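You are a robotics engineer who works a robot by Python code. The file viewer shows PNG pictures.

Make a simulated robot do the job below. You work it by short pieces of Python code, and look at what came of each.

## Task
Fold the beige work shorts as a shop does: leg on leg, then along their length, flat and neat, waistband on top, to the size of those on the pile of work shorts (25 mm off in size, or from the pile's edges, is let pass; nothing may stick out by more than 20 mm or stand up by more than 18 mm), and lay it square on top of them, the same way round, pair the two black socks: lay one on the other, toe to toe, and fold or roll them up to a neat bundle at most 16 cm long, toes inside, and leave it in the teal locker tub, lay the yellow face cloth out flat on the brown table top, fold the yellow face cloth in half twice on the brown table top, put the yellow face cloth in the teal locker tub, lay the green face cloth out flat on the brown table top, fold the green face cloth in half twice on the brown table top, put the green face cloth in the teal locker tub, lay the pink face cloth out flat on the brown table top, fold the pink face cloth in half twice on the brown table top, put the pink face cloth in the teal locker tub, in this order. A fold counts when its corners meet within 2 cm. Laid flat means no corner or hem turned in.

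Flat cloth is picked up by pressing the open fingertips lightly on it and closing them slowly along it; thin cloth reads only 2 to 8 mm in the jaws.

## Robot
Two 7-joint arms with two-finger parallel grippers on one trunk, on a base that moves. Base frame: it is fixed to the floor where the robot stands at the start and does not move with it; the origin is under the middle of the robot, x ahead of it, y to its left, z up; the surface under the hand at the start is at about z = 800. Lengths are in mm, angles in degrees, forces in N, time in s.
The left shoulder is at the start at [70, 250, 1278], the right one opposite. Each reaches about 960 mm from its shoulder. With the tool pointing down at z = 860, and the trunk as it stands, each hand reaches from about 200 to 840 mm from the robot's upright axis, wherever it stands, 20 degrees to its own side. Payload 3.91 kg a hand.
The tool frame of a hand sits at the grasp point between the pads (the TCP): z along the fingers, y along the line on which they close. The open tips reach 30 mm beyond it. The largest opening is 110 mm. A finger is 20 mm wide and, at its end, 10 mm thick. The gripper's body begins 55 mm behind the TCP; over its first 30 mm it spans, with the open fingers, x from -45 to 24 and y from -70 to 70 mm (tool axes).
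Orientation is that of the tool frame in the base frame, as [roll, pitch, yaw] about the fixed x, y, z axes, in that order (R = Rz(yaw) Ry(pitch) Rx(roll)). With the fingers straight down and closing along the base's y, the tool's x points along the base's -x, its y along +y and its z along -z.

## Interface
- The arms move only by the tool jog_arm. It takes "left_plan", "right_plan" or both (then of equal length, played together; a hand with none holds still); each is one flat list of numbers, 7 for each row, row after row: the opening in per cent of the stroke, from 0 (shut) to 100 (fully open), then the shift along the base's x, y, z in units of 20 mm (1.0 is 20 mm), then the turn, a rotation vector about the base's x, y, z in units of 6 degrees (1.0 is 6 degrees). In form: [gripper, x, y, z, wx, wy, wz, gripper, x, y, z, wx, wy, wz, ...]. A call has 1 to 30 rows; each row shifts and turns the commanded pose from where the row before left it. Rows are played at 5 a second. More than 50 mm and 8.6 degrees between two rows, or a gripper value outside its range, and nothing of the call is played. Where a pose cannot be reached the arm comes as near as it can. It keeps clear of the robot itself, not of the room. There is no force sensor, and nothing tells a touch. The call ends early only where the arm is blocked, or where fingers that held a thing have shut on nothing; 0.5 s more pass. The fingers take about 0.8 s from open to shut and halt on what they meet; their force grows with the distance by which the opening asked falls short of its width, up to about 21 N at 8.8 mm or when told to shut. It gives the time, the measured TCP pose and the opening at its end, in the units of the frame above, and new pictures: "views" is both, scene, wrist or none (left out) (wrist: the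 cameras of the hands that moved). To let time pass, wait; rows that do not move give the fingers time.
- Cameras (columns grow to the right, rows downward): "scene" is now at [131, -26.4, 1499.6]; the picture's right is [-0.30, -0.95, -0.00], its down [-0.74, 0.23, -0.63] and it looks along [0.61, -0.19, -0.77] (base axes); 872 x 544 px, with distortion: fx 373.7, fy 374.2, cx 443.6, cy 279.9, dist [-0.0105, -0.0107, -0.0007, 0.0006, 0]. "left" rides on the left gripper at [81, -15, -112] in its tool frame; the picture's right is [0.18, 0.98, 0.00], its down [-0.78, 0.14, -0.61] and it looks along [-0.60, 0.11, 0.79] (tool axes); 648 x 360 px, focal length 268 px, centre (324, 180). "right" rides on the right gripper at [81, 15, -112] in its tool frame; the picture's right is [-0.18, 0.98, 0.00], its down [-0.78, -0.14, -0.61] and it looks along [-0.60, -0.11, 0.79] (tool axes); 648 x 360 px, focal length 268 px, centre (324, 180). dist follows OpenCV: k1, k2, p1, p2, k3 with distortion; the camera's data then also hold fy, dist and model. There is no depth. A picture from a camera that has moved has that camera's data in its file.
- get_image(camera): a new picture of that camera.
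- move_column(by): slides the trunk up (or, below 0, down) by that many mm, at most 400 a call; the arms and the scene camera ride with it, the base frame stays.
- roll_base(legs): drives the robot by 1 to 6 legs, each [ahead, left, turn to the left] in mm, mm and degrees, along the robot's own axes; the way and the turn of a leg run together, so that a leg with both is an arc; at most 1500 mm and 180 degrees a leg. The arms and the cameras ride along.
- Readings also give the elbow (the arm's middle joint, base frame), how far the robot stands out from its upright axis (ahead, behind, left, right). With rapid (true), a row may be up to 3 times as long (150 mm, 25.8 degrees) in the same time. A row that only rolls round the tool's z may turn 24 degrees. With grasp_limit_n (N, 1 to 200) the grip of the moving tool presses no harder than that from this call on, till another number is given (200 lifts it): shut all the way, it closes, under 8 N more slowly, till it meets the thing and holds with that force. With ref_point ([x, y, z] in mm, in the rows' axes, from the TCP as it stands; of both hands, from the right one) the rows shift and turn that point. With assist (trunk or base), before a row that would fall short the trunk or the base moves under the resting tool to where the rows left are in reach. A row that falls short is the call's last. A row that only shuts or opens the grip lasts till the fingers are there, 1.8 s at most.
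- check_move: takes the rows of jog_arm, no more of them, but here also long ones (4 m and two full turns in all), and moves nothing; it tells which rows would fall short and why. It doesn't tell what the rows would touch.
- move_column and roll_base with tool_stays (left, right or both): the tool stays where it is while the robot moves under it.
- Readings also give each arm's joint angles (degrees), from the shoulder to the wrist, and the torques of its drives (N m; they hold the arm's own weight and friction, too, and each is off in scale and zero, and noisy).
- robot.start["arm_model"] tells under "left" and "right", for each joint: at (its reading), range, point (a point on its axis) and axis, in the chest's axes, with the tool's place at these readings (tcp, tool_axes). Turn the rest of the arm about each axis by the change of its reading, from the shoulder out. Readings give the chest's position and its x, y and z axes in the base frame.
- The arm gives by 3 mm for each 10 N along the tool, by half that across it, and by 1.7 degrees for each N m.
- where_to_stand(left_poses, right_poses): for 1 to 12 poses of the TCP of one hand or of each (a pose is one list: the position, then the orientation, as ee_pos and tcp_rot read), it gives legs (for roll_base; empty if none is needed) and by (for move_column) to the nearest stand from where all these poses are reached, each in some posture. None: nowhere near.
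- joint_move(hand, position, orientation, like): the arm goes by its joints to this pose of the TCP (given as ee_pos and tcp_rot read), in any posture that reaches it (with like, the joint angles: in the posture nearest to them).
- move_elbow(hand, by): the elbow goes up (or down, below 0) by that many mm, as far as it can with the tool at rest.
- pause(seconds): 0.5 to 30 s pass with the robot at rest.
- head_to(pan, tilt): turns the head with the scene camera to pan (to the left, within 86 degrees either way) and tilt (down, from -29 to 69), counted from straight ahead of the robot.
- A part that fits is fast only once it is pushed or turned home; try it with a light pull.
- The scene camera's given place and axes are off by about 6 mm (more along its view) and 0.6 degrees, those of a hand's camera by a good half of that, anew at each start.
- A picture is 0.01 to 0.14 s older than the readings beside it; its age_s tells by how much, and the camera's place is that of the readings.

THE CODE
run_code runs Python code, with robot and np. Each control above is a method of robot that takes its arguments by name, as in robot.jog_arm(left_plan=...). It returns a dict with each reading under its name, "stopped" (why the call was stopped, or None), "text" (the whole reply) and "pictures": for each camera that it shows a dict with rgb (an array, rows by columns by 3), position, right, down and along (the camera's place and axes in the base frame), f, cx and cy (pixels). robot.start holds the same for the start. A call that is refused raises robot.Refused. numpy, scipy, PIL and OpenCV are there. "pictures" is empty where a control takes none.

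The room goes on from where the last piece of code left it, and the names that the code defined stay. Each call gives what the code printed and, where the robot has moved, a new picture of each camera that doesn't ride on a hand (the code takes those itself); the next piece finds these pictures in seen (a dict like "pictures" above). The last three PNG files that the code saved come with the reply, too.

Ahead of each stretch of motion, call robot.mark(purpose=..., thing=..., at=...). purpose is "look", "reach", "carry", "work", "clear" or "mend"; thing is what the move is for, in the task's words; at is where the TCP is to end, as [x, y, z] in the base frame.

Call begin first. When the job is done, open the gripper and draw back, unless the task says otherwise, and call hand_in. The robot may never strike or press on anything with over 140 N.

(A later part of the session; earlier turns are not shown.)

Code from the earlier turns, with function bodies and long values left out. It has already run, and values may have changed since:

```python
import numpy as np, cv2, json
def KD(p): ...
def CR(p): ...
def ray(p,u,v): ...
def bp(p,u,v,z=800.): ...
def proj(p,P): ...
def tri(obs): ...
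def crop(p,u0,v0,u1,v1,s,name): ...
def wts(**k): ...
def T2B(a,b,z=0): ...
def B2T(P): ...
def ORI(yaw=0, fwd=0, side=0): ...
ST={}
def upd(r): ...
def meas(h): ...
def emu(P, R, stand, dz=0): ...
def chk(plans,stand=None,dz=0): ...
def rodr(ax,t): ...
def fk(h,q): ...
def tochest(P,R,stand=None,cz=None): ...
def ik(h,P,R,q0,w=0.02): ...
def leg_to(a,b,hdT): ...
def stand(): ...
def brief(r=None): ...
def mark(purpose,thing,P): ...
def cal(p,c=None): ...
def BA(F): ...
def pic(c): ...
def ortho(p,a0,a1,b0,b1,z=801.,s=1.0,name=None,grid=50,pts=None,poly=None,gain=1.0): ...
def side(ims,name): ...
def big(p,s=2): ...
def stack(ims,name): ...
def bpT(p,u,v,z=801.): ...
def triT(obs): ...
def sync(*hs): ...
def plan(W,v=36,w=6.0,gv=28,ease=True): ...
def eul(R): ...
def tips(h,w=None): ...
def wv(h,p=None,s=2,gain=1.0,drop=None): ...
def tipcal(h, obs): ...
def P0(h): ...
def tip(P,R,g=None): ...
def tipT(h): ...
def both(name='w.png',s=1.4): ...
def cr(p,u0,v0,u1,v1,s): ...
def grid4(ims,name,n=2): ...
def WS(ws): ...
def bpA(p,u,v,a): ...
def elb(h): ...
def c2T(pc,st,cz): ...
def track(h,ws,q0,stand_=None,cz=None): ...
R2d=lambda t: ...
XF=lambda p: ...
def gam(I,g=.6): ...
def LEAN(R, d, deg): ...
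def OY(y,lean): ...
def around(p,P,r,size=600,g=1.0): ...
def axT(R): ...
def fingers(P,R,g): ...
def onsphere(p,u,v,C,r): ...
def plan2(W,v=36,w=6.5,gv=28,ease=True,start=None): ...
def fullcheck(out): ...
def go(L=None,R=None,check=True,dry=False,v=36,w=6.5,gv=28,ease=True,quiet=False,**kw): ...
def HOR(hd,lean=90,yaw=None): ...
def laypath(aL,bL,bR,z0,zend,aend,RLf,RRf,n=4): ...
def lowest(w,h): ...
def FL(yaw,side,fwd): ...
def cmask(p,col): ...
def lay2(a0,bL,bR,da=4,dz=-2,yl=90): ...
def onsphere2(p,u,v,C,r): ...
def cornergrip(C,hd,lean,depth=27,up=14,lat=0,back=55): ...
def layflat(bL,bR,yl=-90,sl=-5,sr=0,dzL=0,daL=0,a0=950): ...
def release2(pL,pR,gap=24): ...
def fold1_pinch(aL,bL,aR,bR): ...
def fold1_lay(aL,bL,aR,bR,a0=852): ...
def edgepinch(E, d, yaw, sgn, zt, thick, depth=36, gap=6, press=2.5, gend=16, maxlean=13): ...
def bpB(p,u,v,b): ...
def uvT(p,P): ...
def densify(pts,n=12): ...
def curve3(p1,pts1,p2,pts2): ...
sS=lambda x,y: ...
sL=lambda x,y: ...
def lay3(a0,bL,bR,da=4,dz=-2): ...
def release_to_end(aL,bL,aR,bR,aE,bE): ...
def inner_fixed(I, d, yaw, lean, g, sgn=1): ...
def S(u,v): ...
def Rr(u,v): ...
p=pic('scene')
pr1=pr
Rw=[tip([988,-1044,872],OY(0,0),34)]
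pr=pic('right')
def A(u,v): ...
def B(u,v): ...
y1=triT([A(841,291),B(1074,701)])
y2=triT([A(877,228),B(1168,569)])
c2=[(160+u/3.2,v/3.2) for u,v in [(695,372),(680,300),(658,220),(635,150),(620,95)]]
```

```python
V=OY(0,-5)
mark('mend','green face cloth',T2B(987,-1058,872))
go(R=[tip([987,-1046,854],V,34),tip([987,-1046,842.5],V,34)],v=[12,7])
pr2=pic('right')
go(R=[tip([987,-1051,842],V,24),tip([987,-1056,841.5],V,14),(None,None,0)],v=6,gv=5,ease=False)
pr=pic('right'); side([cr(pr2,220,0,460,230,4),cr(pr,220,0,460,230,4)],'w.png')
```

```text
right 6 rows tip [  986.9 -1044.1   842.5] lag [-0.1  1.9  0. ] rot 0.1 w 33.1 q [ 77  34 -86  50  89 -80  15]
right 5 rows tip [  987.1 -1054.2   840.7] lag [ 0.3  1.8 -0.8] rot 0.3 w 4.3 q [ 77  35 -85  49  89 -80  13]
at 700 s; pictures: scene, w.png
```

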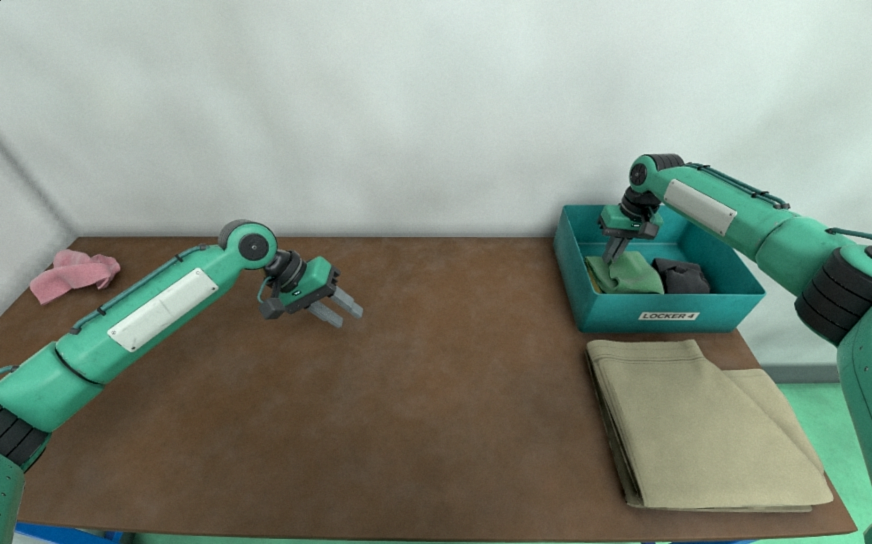

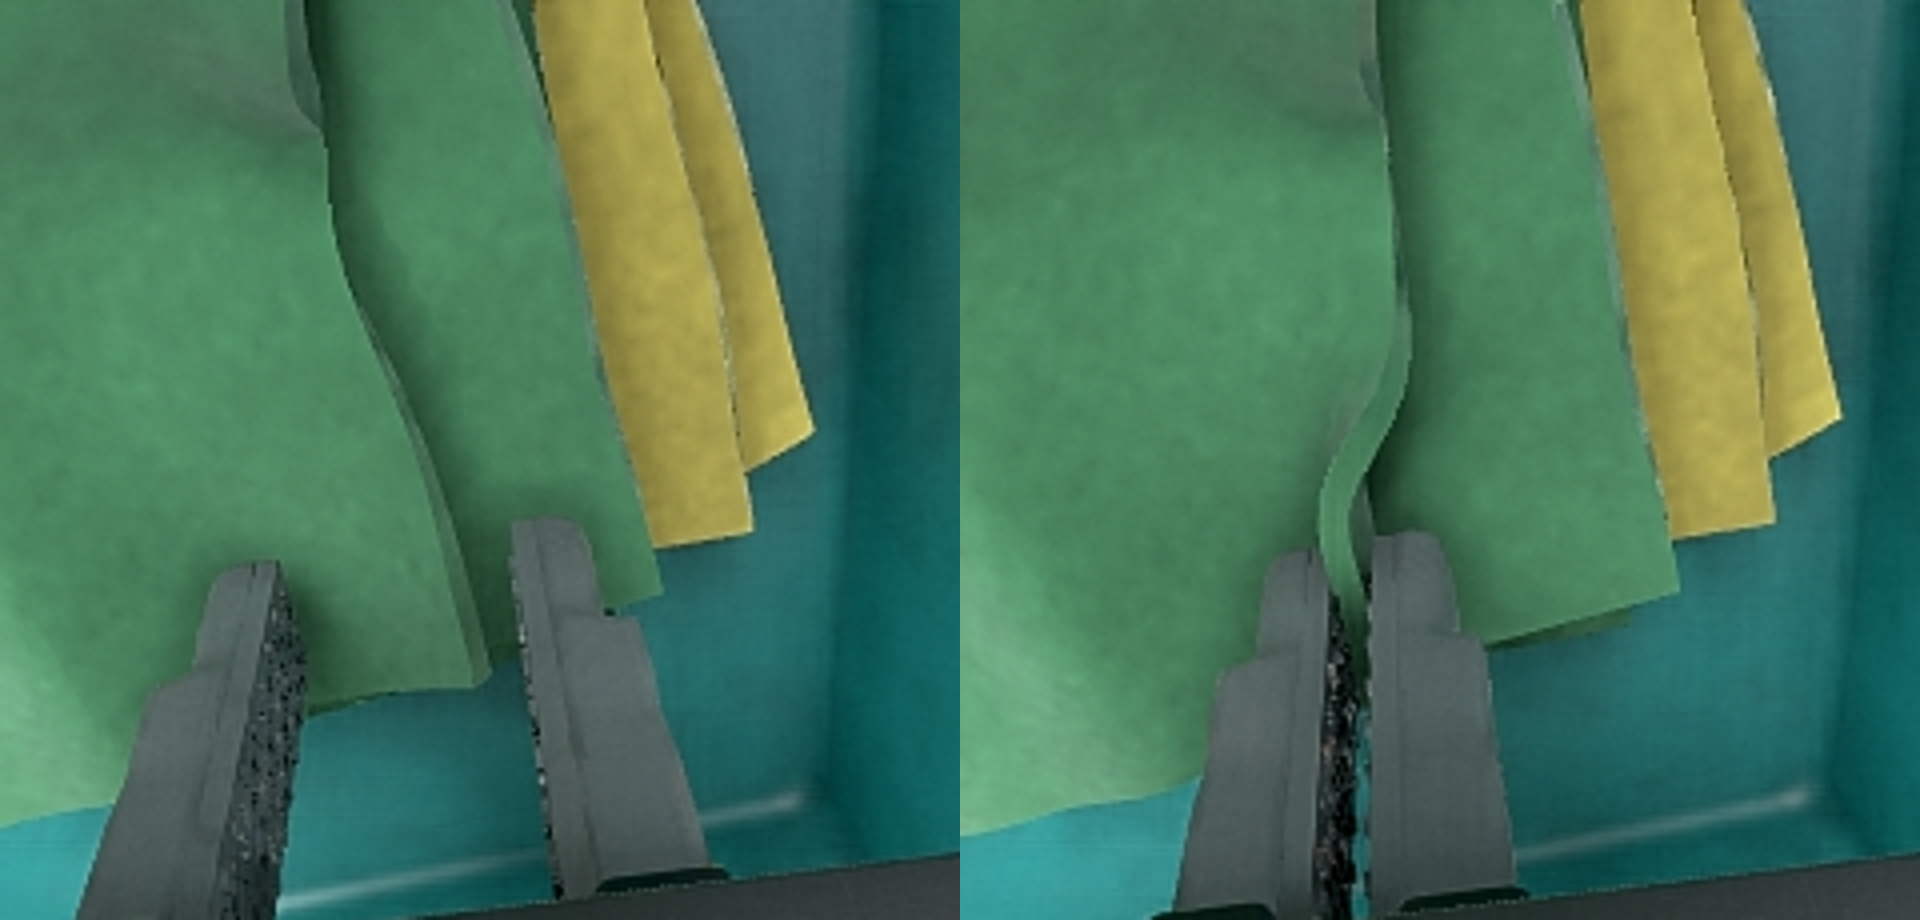

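```python
Lw=[tip([983,-1063,866],OY(0,-5)),tip([979,-1063,886],OY(0,-4)),tip([981,-1045,886],OY(0,-3)),tip([981,-1030,871],OY(0,-2)),tip([980,-1024,855],OY(0,-2)),tip([980,-1024,847],OY(0,-3))]
print(lowest(Lw[-1],'right'))
mark('mend','green face cloth',T2B(*Lw[-1][0]))
go(R=Lw,v=[10,10,10,9,8,6])
pr=pic('right'); p=pic('scene'); side([cr(pr,160,0,480,240,3.4),cr(p,555,195,715,320,5)],'w.png'); ortho(pr,870,1090,-1190,-950,z=840,s=5,grid=20,name='o.png')
```

```text
{'body': np.float64(928.6), 'tip': np.float64(846.4), 'cam': np.float64(981.4)}
right 15 rows tip [  980.1 -1022.2   846.2] lag [ 0.1  1.8 -0.8] rot 0.0 w 3.9 q [ 78  34 -86  55  86 -80  20]
at 703 s; pictures: scene, w.png, o.png
```

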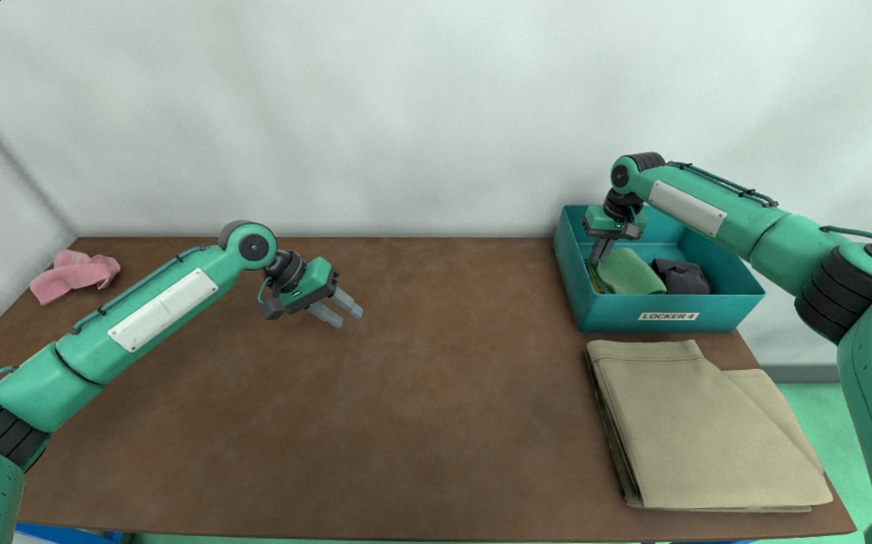

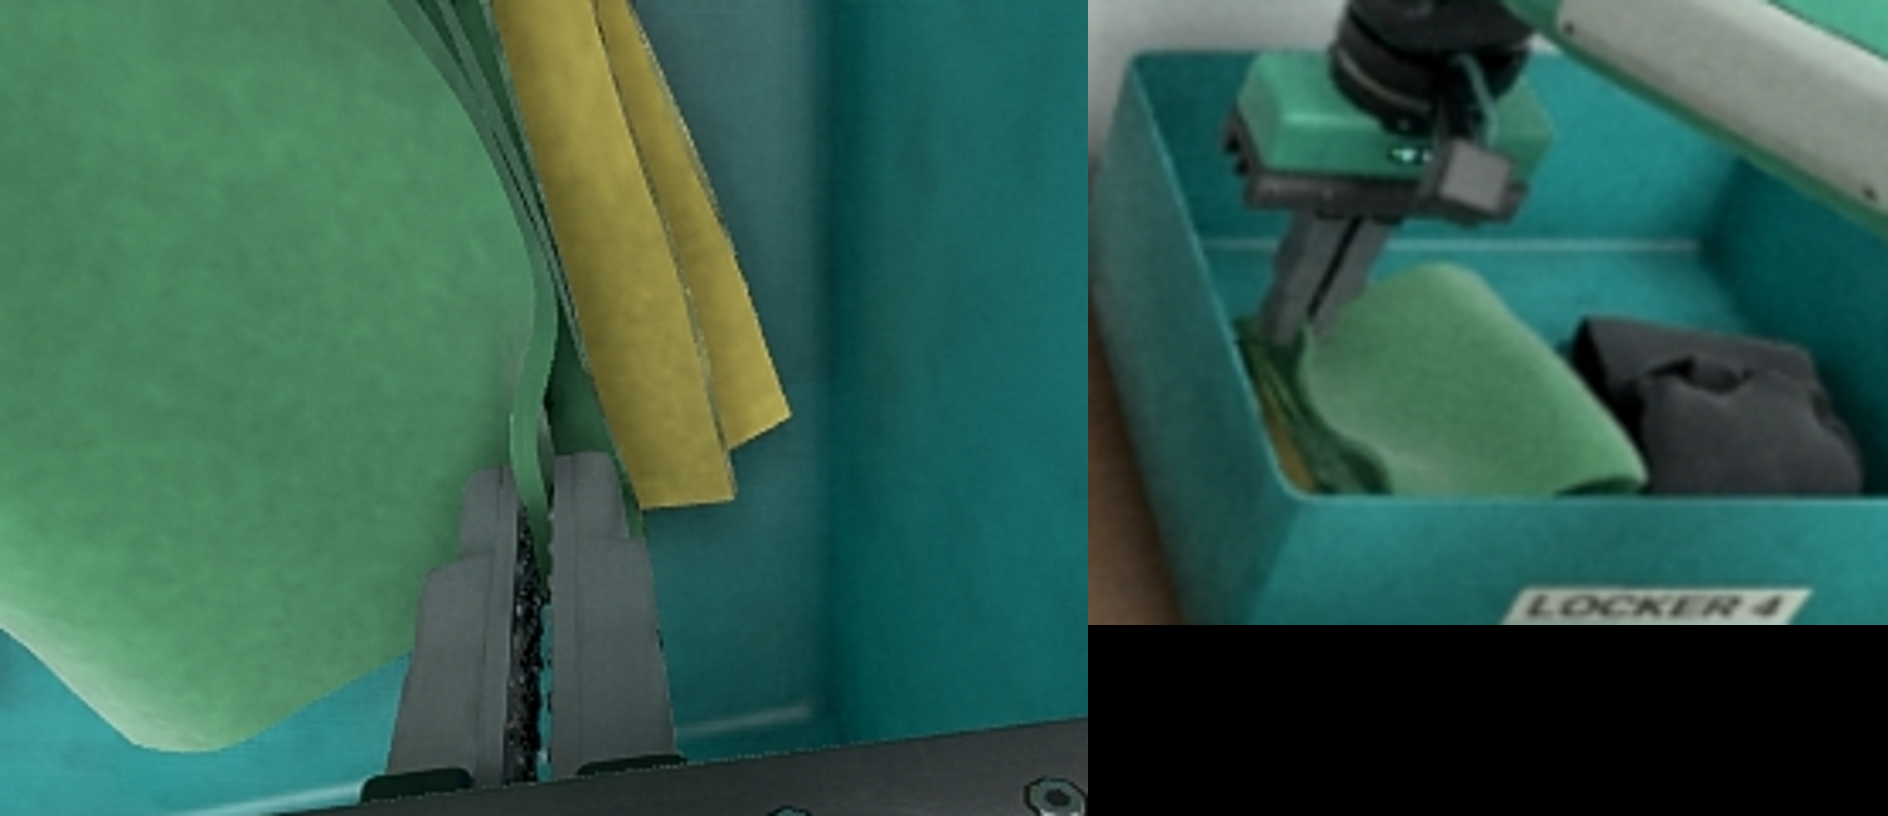

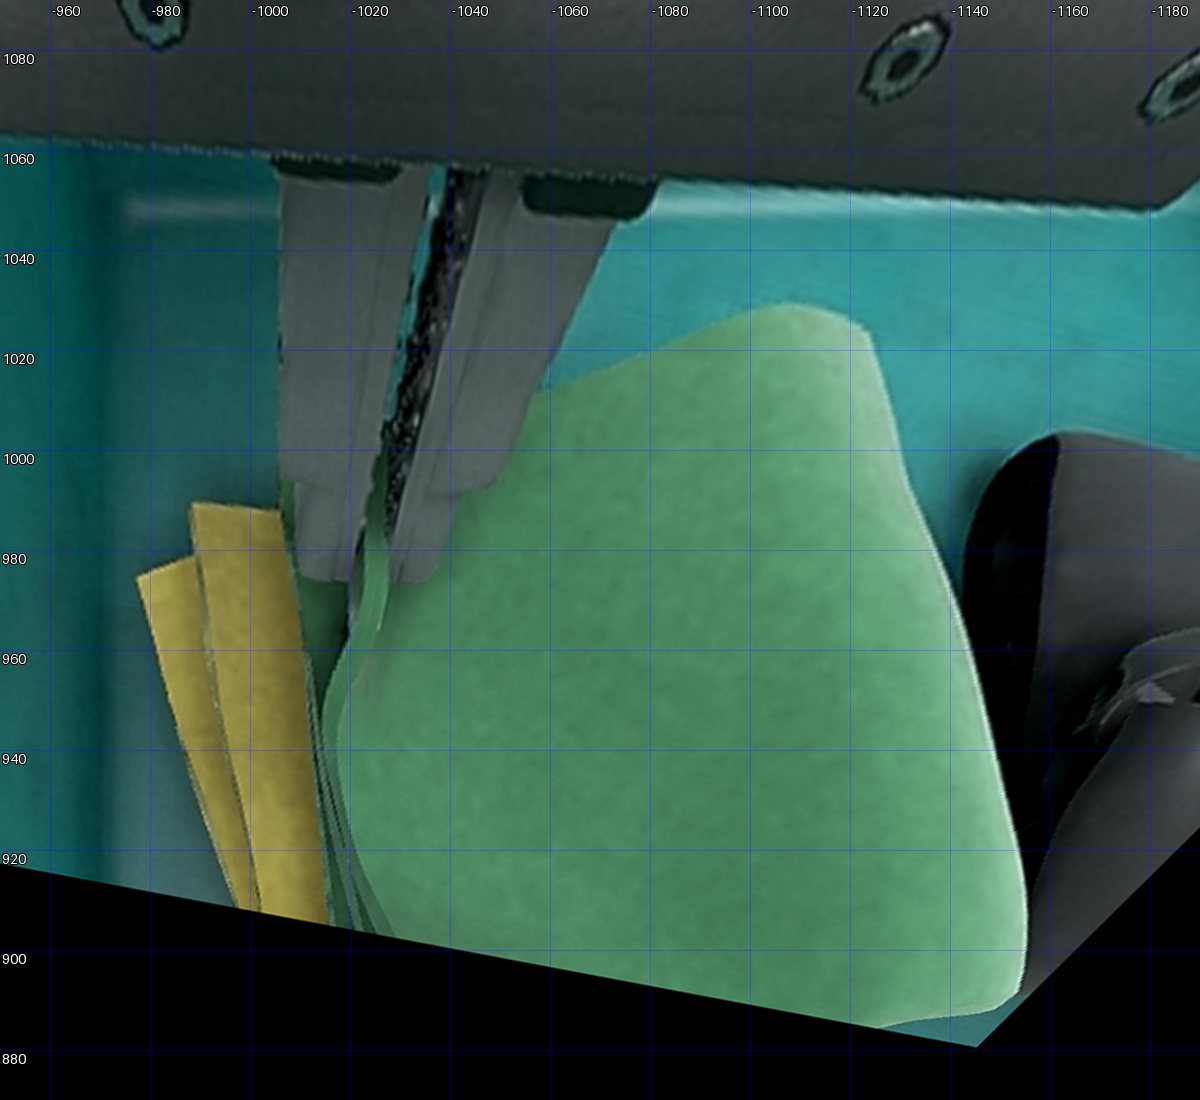

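```python
Rw=[tip([980,-1015,848.5],OY(0,-8),22),tip([980,-1002,848.5],OY(0,-9),22),tip([980,-1003,872],OY(0,-9),24),tip([968,-1020,912],OY(0,-6),32)]
mark('clear','green face cloth',T2B(*Rw[-1][0]))
go(R=Rw,v=[5,6,12,22],gv=7)
pr=pic('right'); p=pic('scene'); side([cr(pr,160,0,480,240,3.4),cr(p,555,195,715,320,5)],'w.png'); ortho(pr,870,1090,-1190,-950,z=842,s=5,grid=20,name='o.png')
```

```text
right 11 rows tip [  967.7 -1018.1   911.8] lag [-0.4  2.  -0.2] rot 0.2 w 33.1 q [ 82  39 -84  62  89 -85  23]
at 706 s; pictures: scene, w.png, o.png
```

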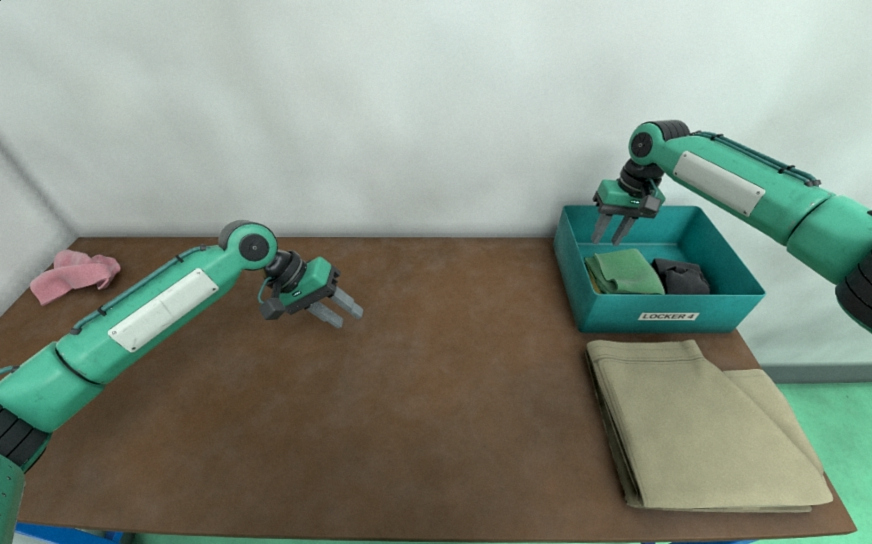

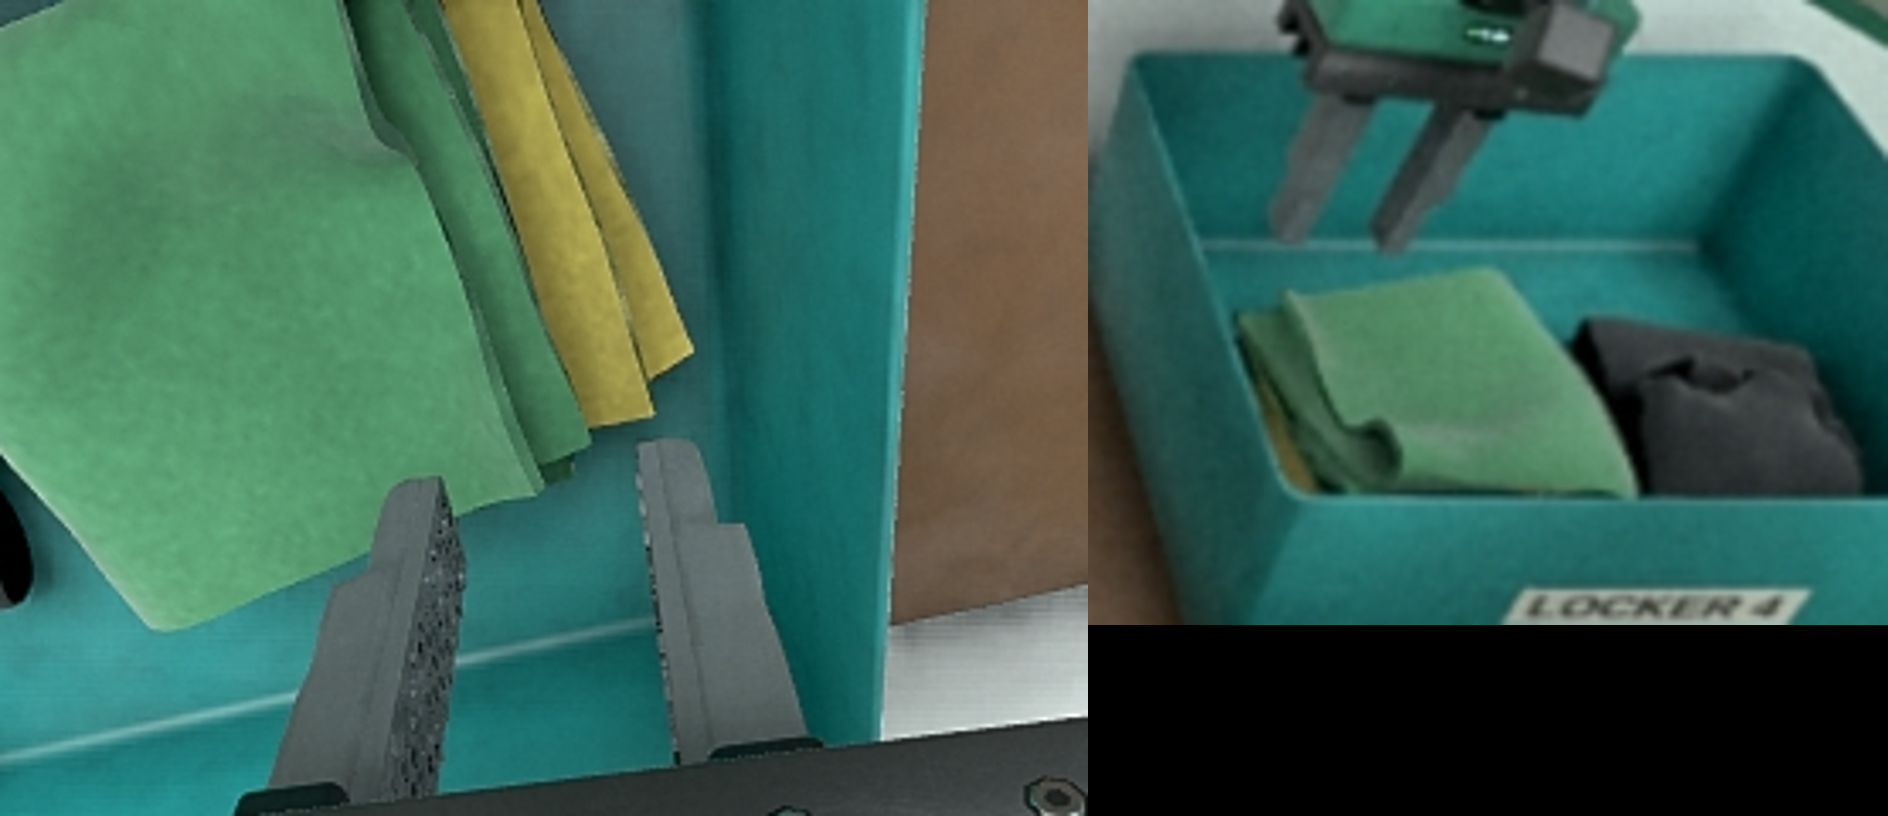

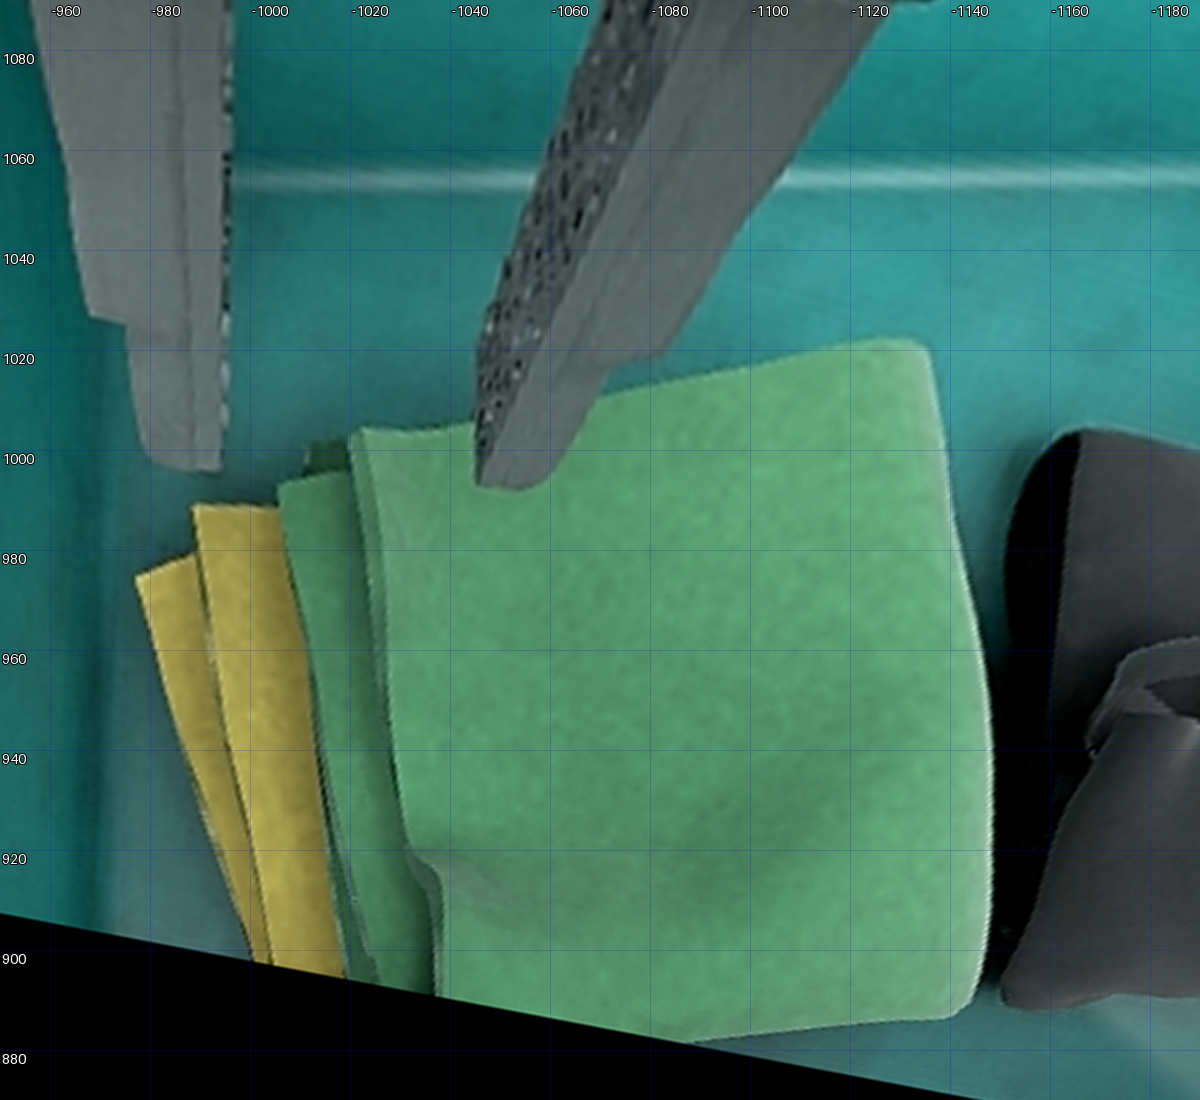

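```python
prg=pr
q0=np.array(ST['left_joint angles']);print(q0,ST['chest position'])
Lw=[tip([830,-400,950],ORI(-30,6,-8),40),tip([880,-200,960],ORI(-70,4,8),40)]
q=track('left',WS(Lw),q0)
for st in ([222,-400,0],[222,-340,0],[218,-380,12],[215,-330,15],[215,-400,20]):
    print(st)
    track('left',WS([tip([890,200,880],ORI(-90,0,10)),tip([900,226,803],ORI(-90,0,10))]),q,stand_=np.array(st))
```

```text
[ 46.2  46.8 -50.4 101.1  87.8 -76.2  40.8] [153.9, -703.9, 1199.5]
left [ 827. -396.  980.] q [ 62.  51. -57. 101.  76. -94.  14.] err 0.0 elbowT [ 532. -136. 1084.]
left [ 878. -204.  990.] q [ 71.  57. -64.  82.  69. -97. -49.] err 0.0 elbowT [ 517. -111. 1130.]
[222, -400, 0]
left [890. 195. 910.] q [ 68.  55. -68.  62.  68. -88. -85.] err 0.0 elbowT [ 520.  171. 1117.]
left [900. 221. 833.] q [ 64.  50. -69.  49.  67. -80. -91.] err 0.0 elbowT [ 538.  148. 1089.]
[222, -340, 0]
left [890. 195. 910.] q [ 68.  54. -69.  69.  67. -91. -77.] err 0.0 elbowT [ 525.  226. 1112.]
left [900. 221. 833.] q [ 63.  51. -70.  59.  66. -82. -82.] err 0.0 elbowT [ 536.  209. 1085.]
[218, -380, 12]
left [890. 195. 910.] q [ 75.  33. -72.  48.  64. -88. -89.] err 0.0 elbowT [ 520.  148. 1114.]
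left [900. 221. 833.] q [ 71.  26. -73.  30.  64. -79. -98.] err 0.0 elbowT [ 545.  109. 1089.]
[215, -330, 15]
left [890. 195. 910.] q [ 75.  26. -73.  49.  64. -90. -84.] err 0.0 elbowT [ 520.  179. 1111.]
left [900. 221. 833.] q [ 72.  20. -74.  32.  63. -80. -92.] err 0.0 elbowT [ 538.  143. 1086.]
[215, -400, 20]
left [890. 195. 910.] q [  79.   13.  -73.   21.   63.  -83. -102.] err 0.1 elbowT [ 535.   61. 1132.]
left [900. 221. 833.] q [  76.    8.  -74.    6.   65.  -71. -109.] err 21.1 elbowT [ 548.   25. 1108.]
at 706 s; pictures: none, as the robot has not moved
```

```python
CL='pink'
Lw=[tip([830,-400,940],ORI(-30,6,-12),40),tip([872,-140,950],ORI(-85,0,9),40)]
Rw=[tip([945,-1020,1000],ORI(8,3,16),36),tip([800,-872,1030],ORI(62,8,42),36)]
mark('reach','pink face cloth',T2B(872,142,980))
go(L=Lw,R=Rw,v=38,w=7)
print(elb('left'),ST['stands out'])
upd(robot.roll_base(legs=[leg_to(222,-402,0)])); sync()
print(stand(),tipT('left'),elb('left'),ST['stopped'])
p=pic('scene'); pl=pic('left')
big(pl,2.6).save('w.png'); cr(p,60,180,400,380,5).save('c.png')
```

```text
left 16 rows tip [ 871.7 -139.5  950.3] lag [-0.3  0.5  0.3] rot 0.2 w 41.0 q [ 70  58 -63  76  68 -99 -72]
right 16 rows tip [ 799.8 -870.7 1028.5] lag [-0.2  1.4 -1.5] rot 0.2 w 35.9 q [ 72  60 -68 109 106 -63 -16]
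[ 506. -104. 1130.] [710.0, 290.0, 660.0, 670.0]
[ 2.202e+02 -3.947e+02  2.000e-01] [872.4 143.9 951.9] [ 507.  183. 1130.] None
at 713 s; pictures: scene, w.png, c.png
```

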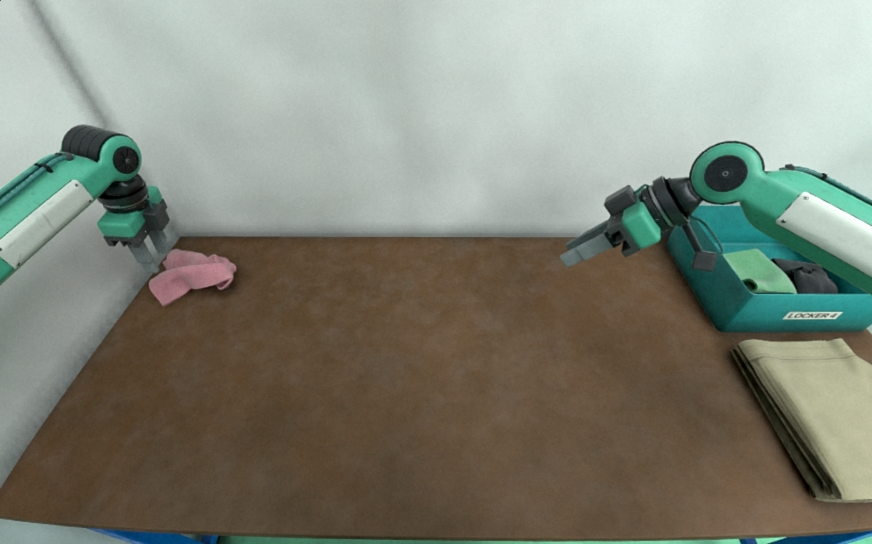

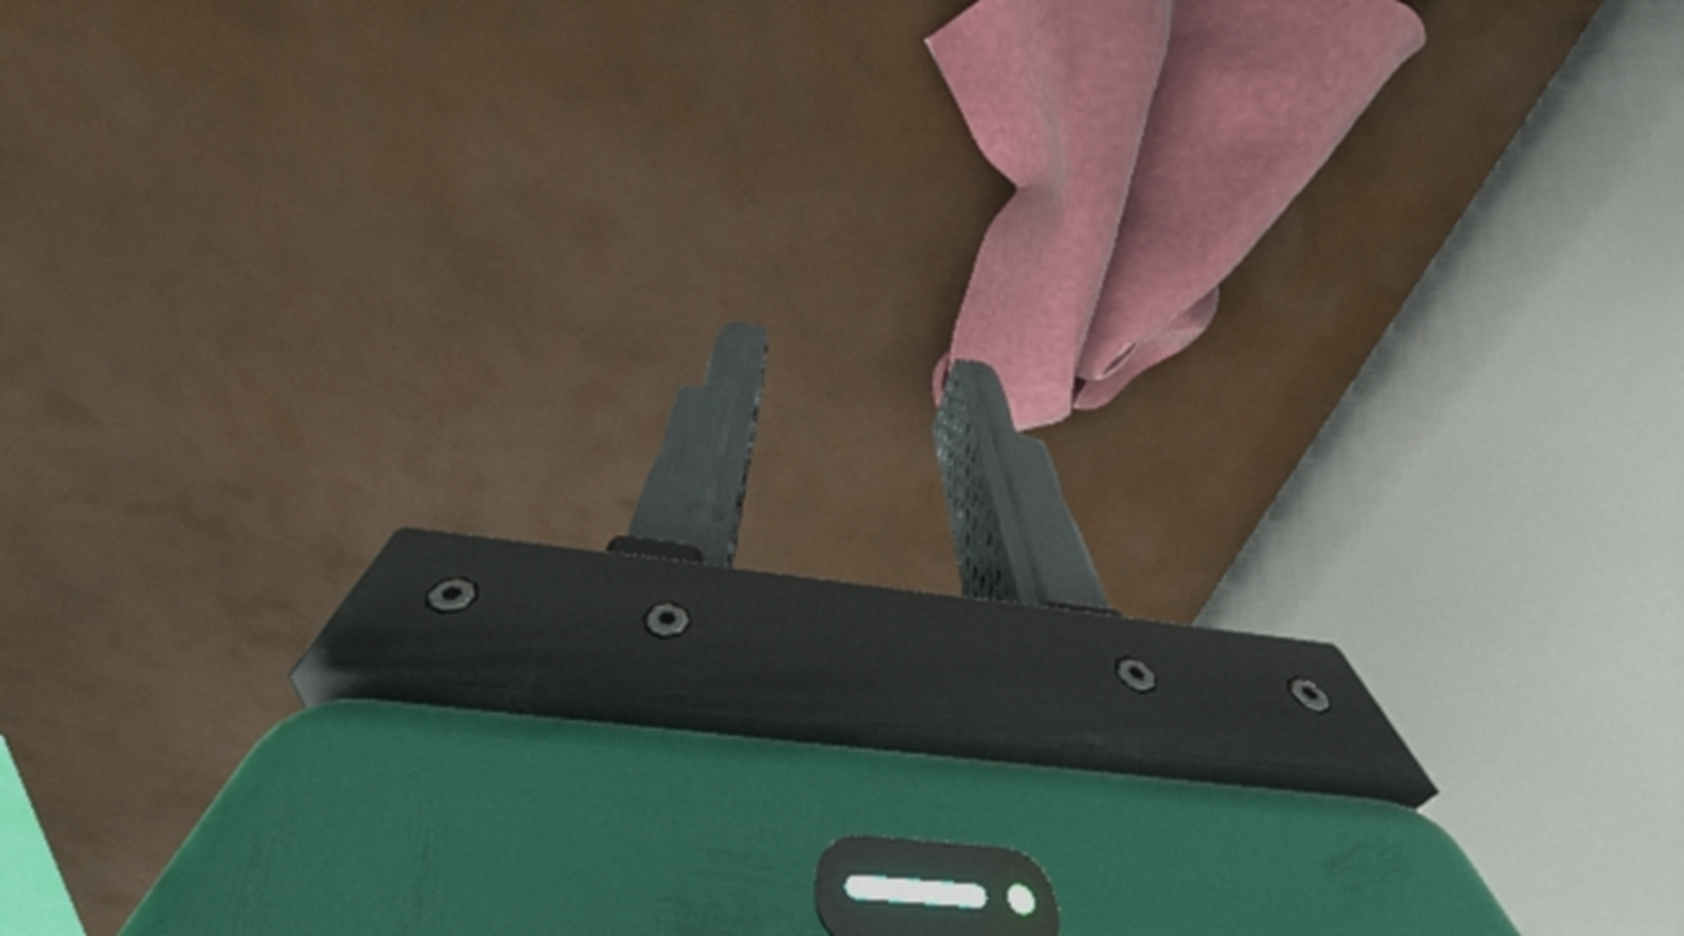

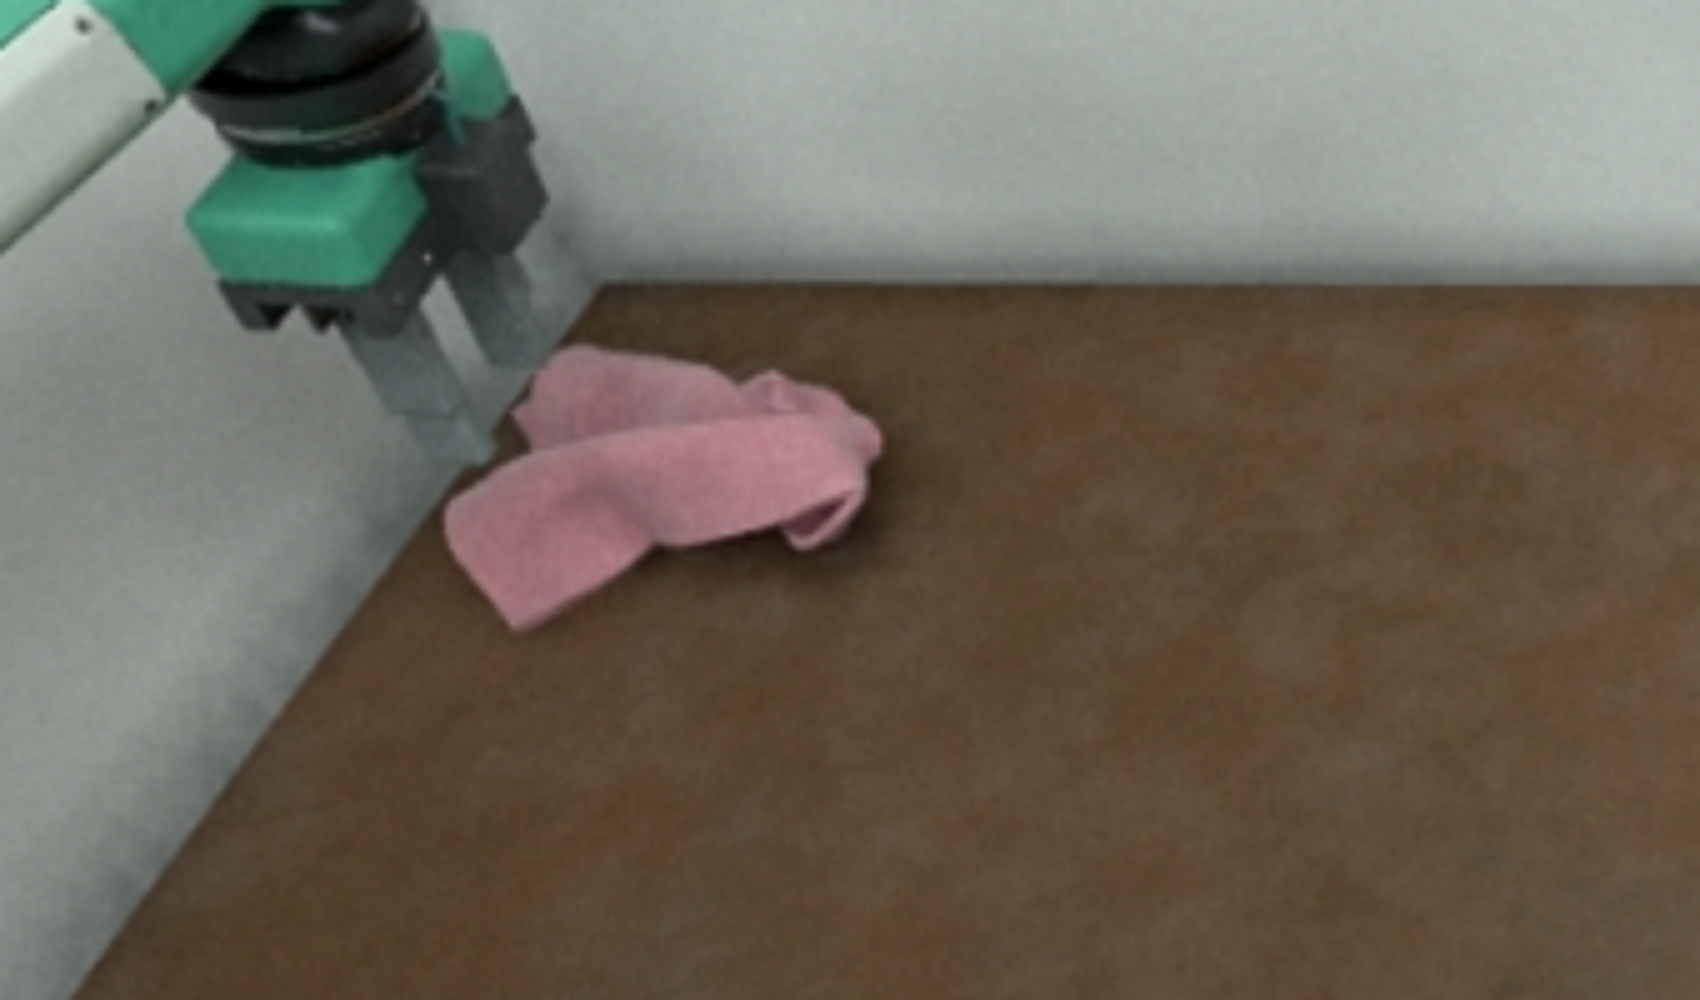

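```python
pl1=pl
print(triT([(p,60+516/5,180+632/5),(pl,925/2.6,40/2.6)]),bpT(pl,925/2.6,40/2.6,805))
ortho(pl,840,1100,60,300,z=810,s=4,grid=20,name='o.png')
Lw=[tip([890,205,905],ORI(-90,0,10),40),tip([896,222,856],ORI(-90,0,10),40)]
mark('reach','pink face cloth',T2B(*Lw[-1][0]))
go(L=Lw,v=[26,18]); print(elb('left'),ST['stands out'])
pl=pic('left'); p=pic('scene'); side([cr(pl,200,0,520,230,4),cr(p,110,220,230,330,5.5)],'w.png')
```

```text
(array([885.5, 222.8, 802.6]), array([0.2, 0.2])) [885.3 222.5 805. ]
left 8 rows tip [895.6 224.3 854.7] lag [-0.3  2.4 -1.2] rot 0.3 w 41.0 q [ 65  54 -64  56  65 -86 -90]
[ 523.  165. 1102.] [730.0, 290.0, 700.0, 670.0]
at 715 s; pictures: scene, o.png, w.png
```

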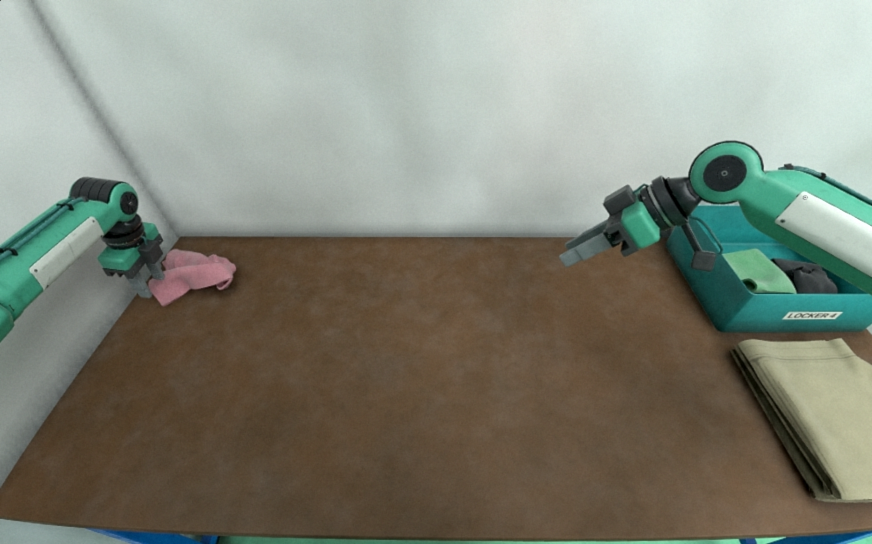

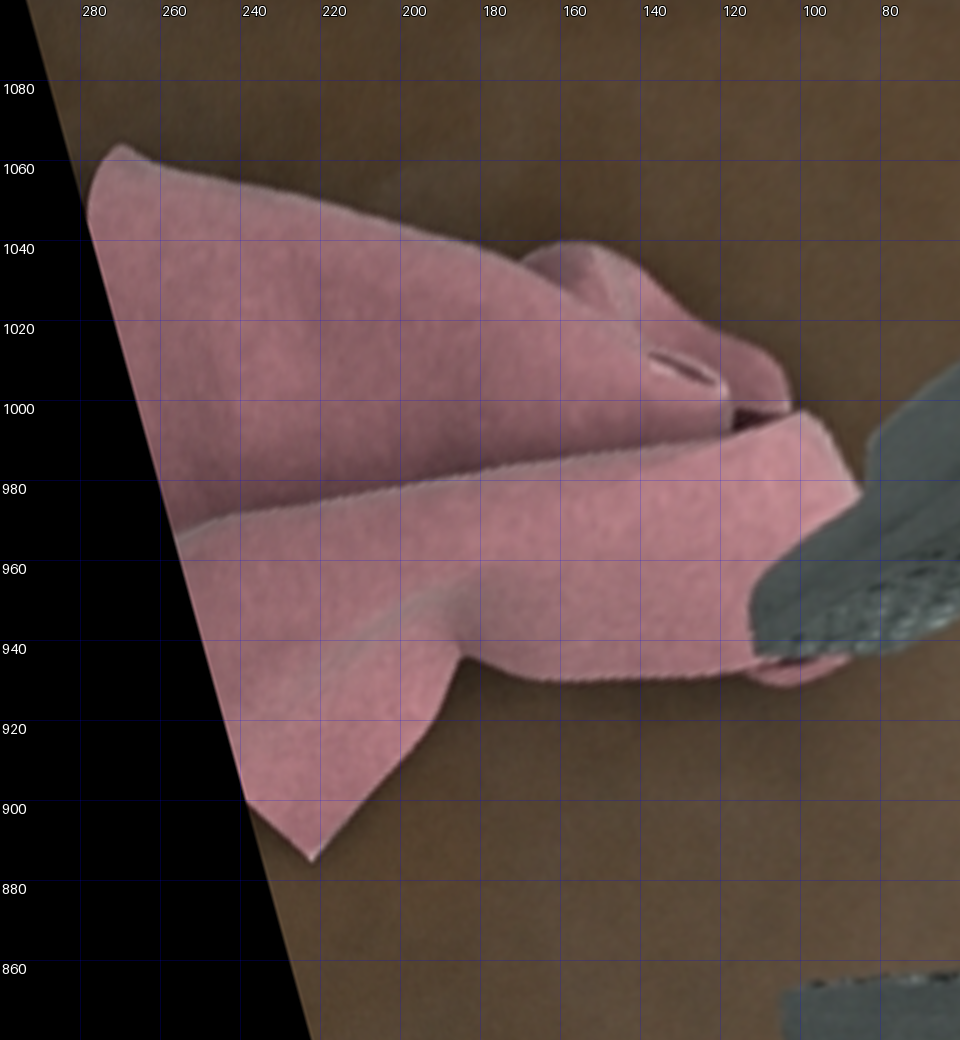

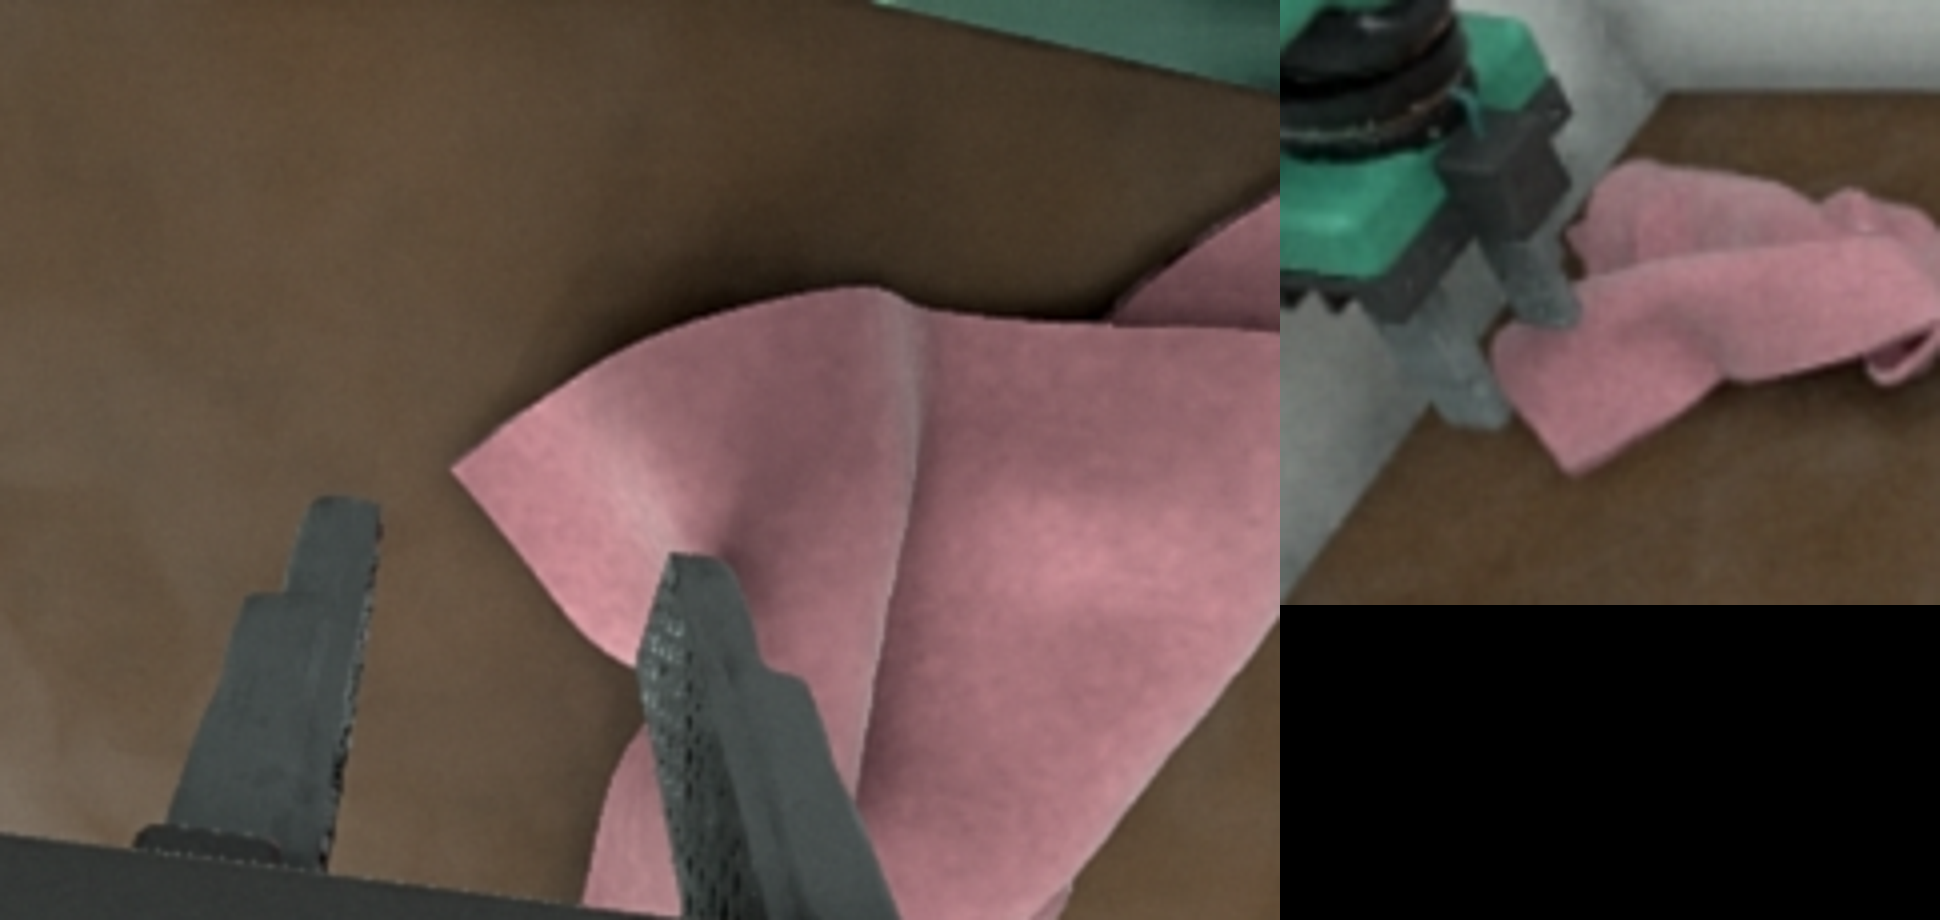

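```python
Cc=triT([(pl1,925/2.6,40/2.6),(pl,200+451/4,467/4)]);print(Cc)
W=edgepinch([885.3,220.8],[1,0],-90,+1,802.7,3,depth=33,gap=7,press=2.2,gend=14)
W=[(w_[0],LEAN(w_[1],(0,1),8),w_[2]) for w_ in W]
for w_ in W: print(np.round(w_[0],1),w_[2],fingers(*w_))
mark('reach','pink face cloth',T2B(*tip(*W[2])[0]))
go(L=[tip([W[0][0][0],220.8,818],W[0][1],40),tip(*W[0])],v=[16,7]); print(ST['stands out'])
pl=pic('left'); p=pic('scene'); side([cr(pl,200,0,520,230,4),cr(p,110,220,230,330,5.5)],'w.png')
```

```text
(array([885.7, 223.5, 794.9]), array([0.9, 0.9]))
[898.3 220.8 802. ] 40 (array([873.3, 221. , 800.5]), array([923.3, 220.6, 803.5]))
[904.8 220.8 802. ] 27.0 (array([886.4, 221. , 800.5]), array([923.2, 220.6, 803.5]))
[911.3 220.8 802. ] 14 (array([899.4, 221. , 800.5]), array([923.2, 220.6, 803.5]))
left 6 rows tip [898.1 222.6 803.6] lag [-0.3  1.8  1.5] rot 0.4 w 41.0 q [ 60  53 -62  54  66 -78 -90]
[730.0, 290.0, 700.0, 670.0]
at 716 s; pictures: scene, w.png
```

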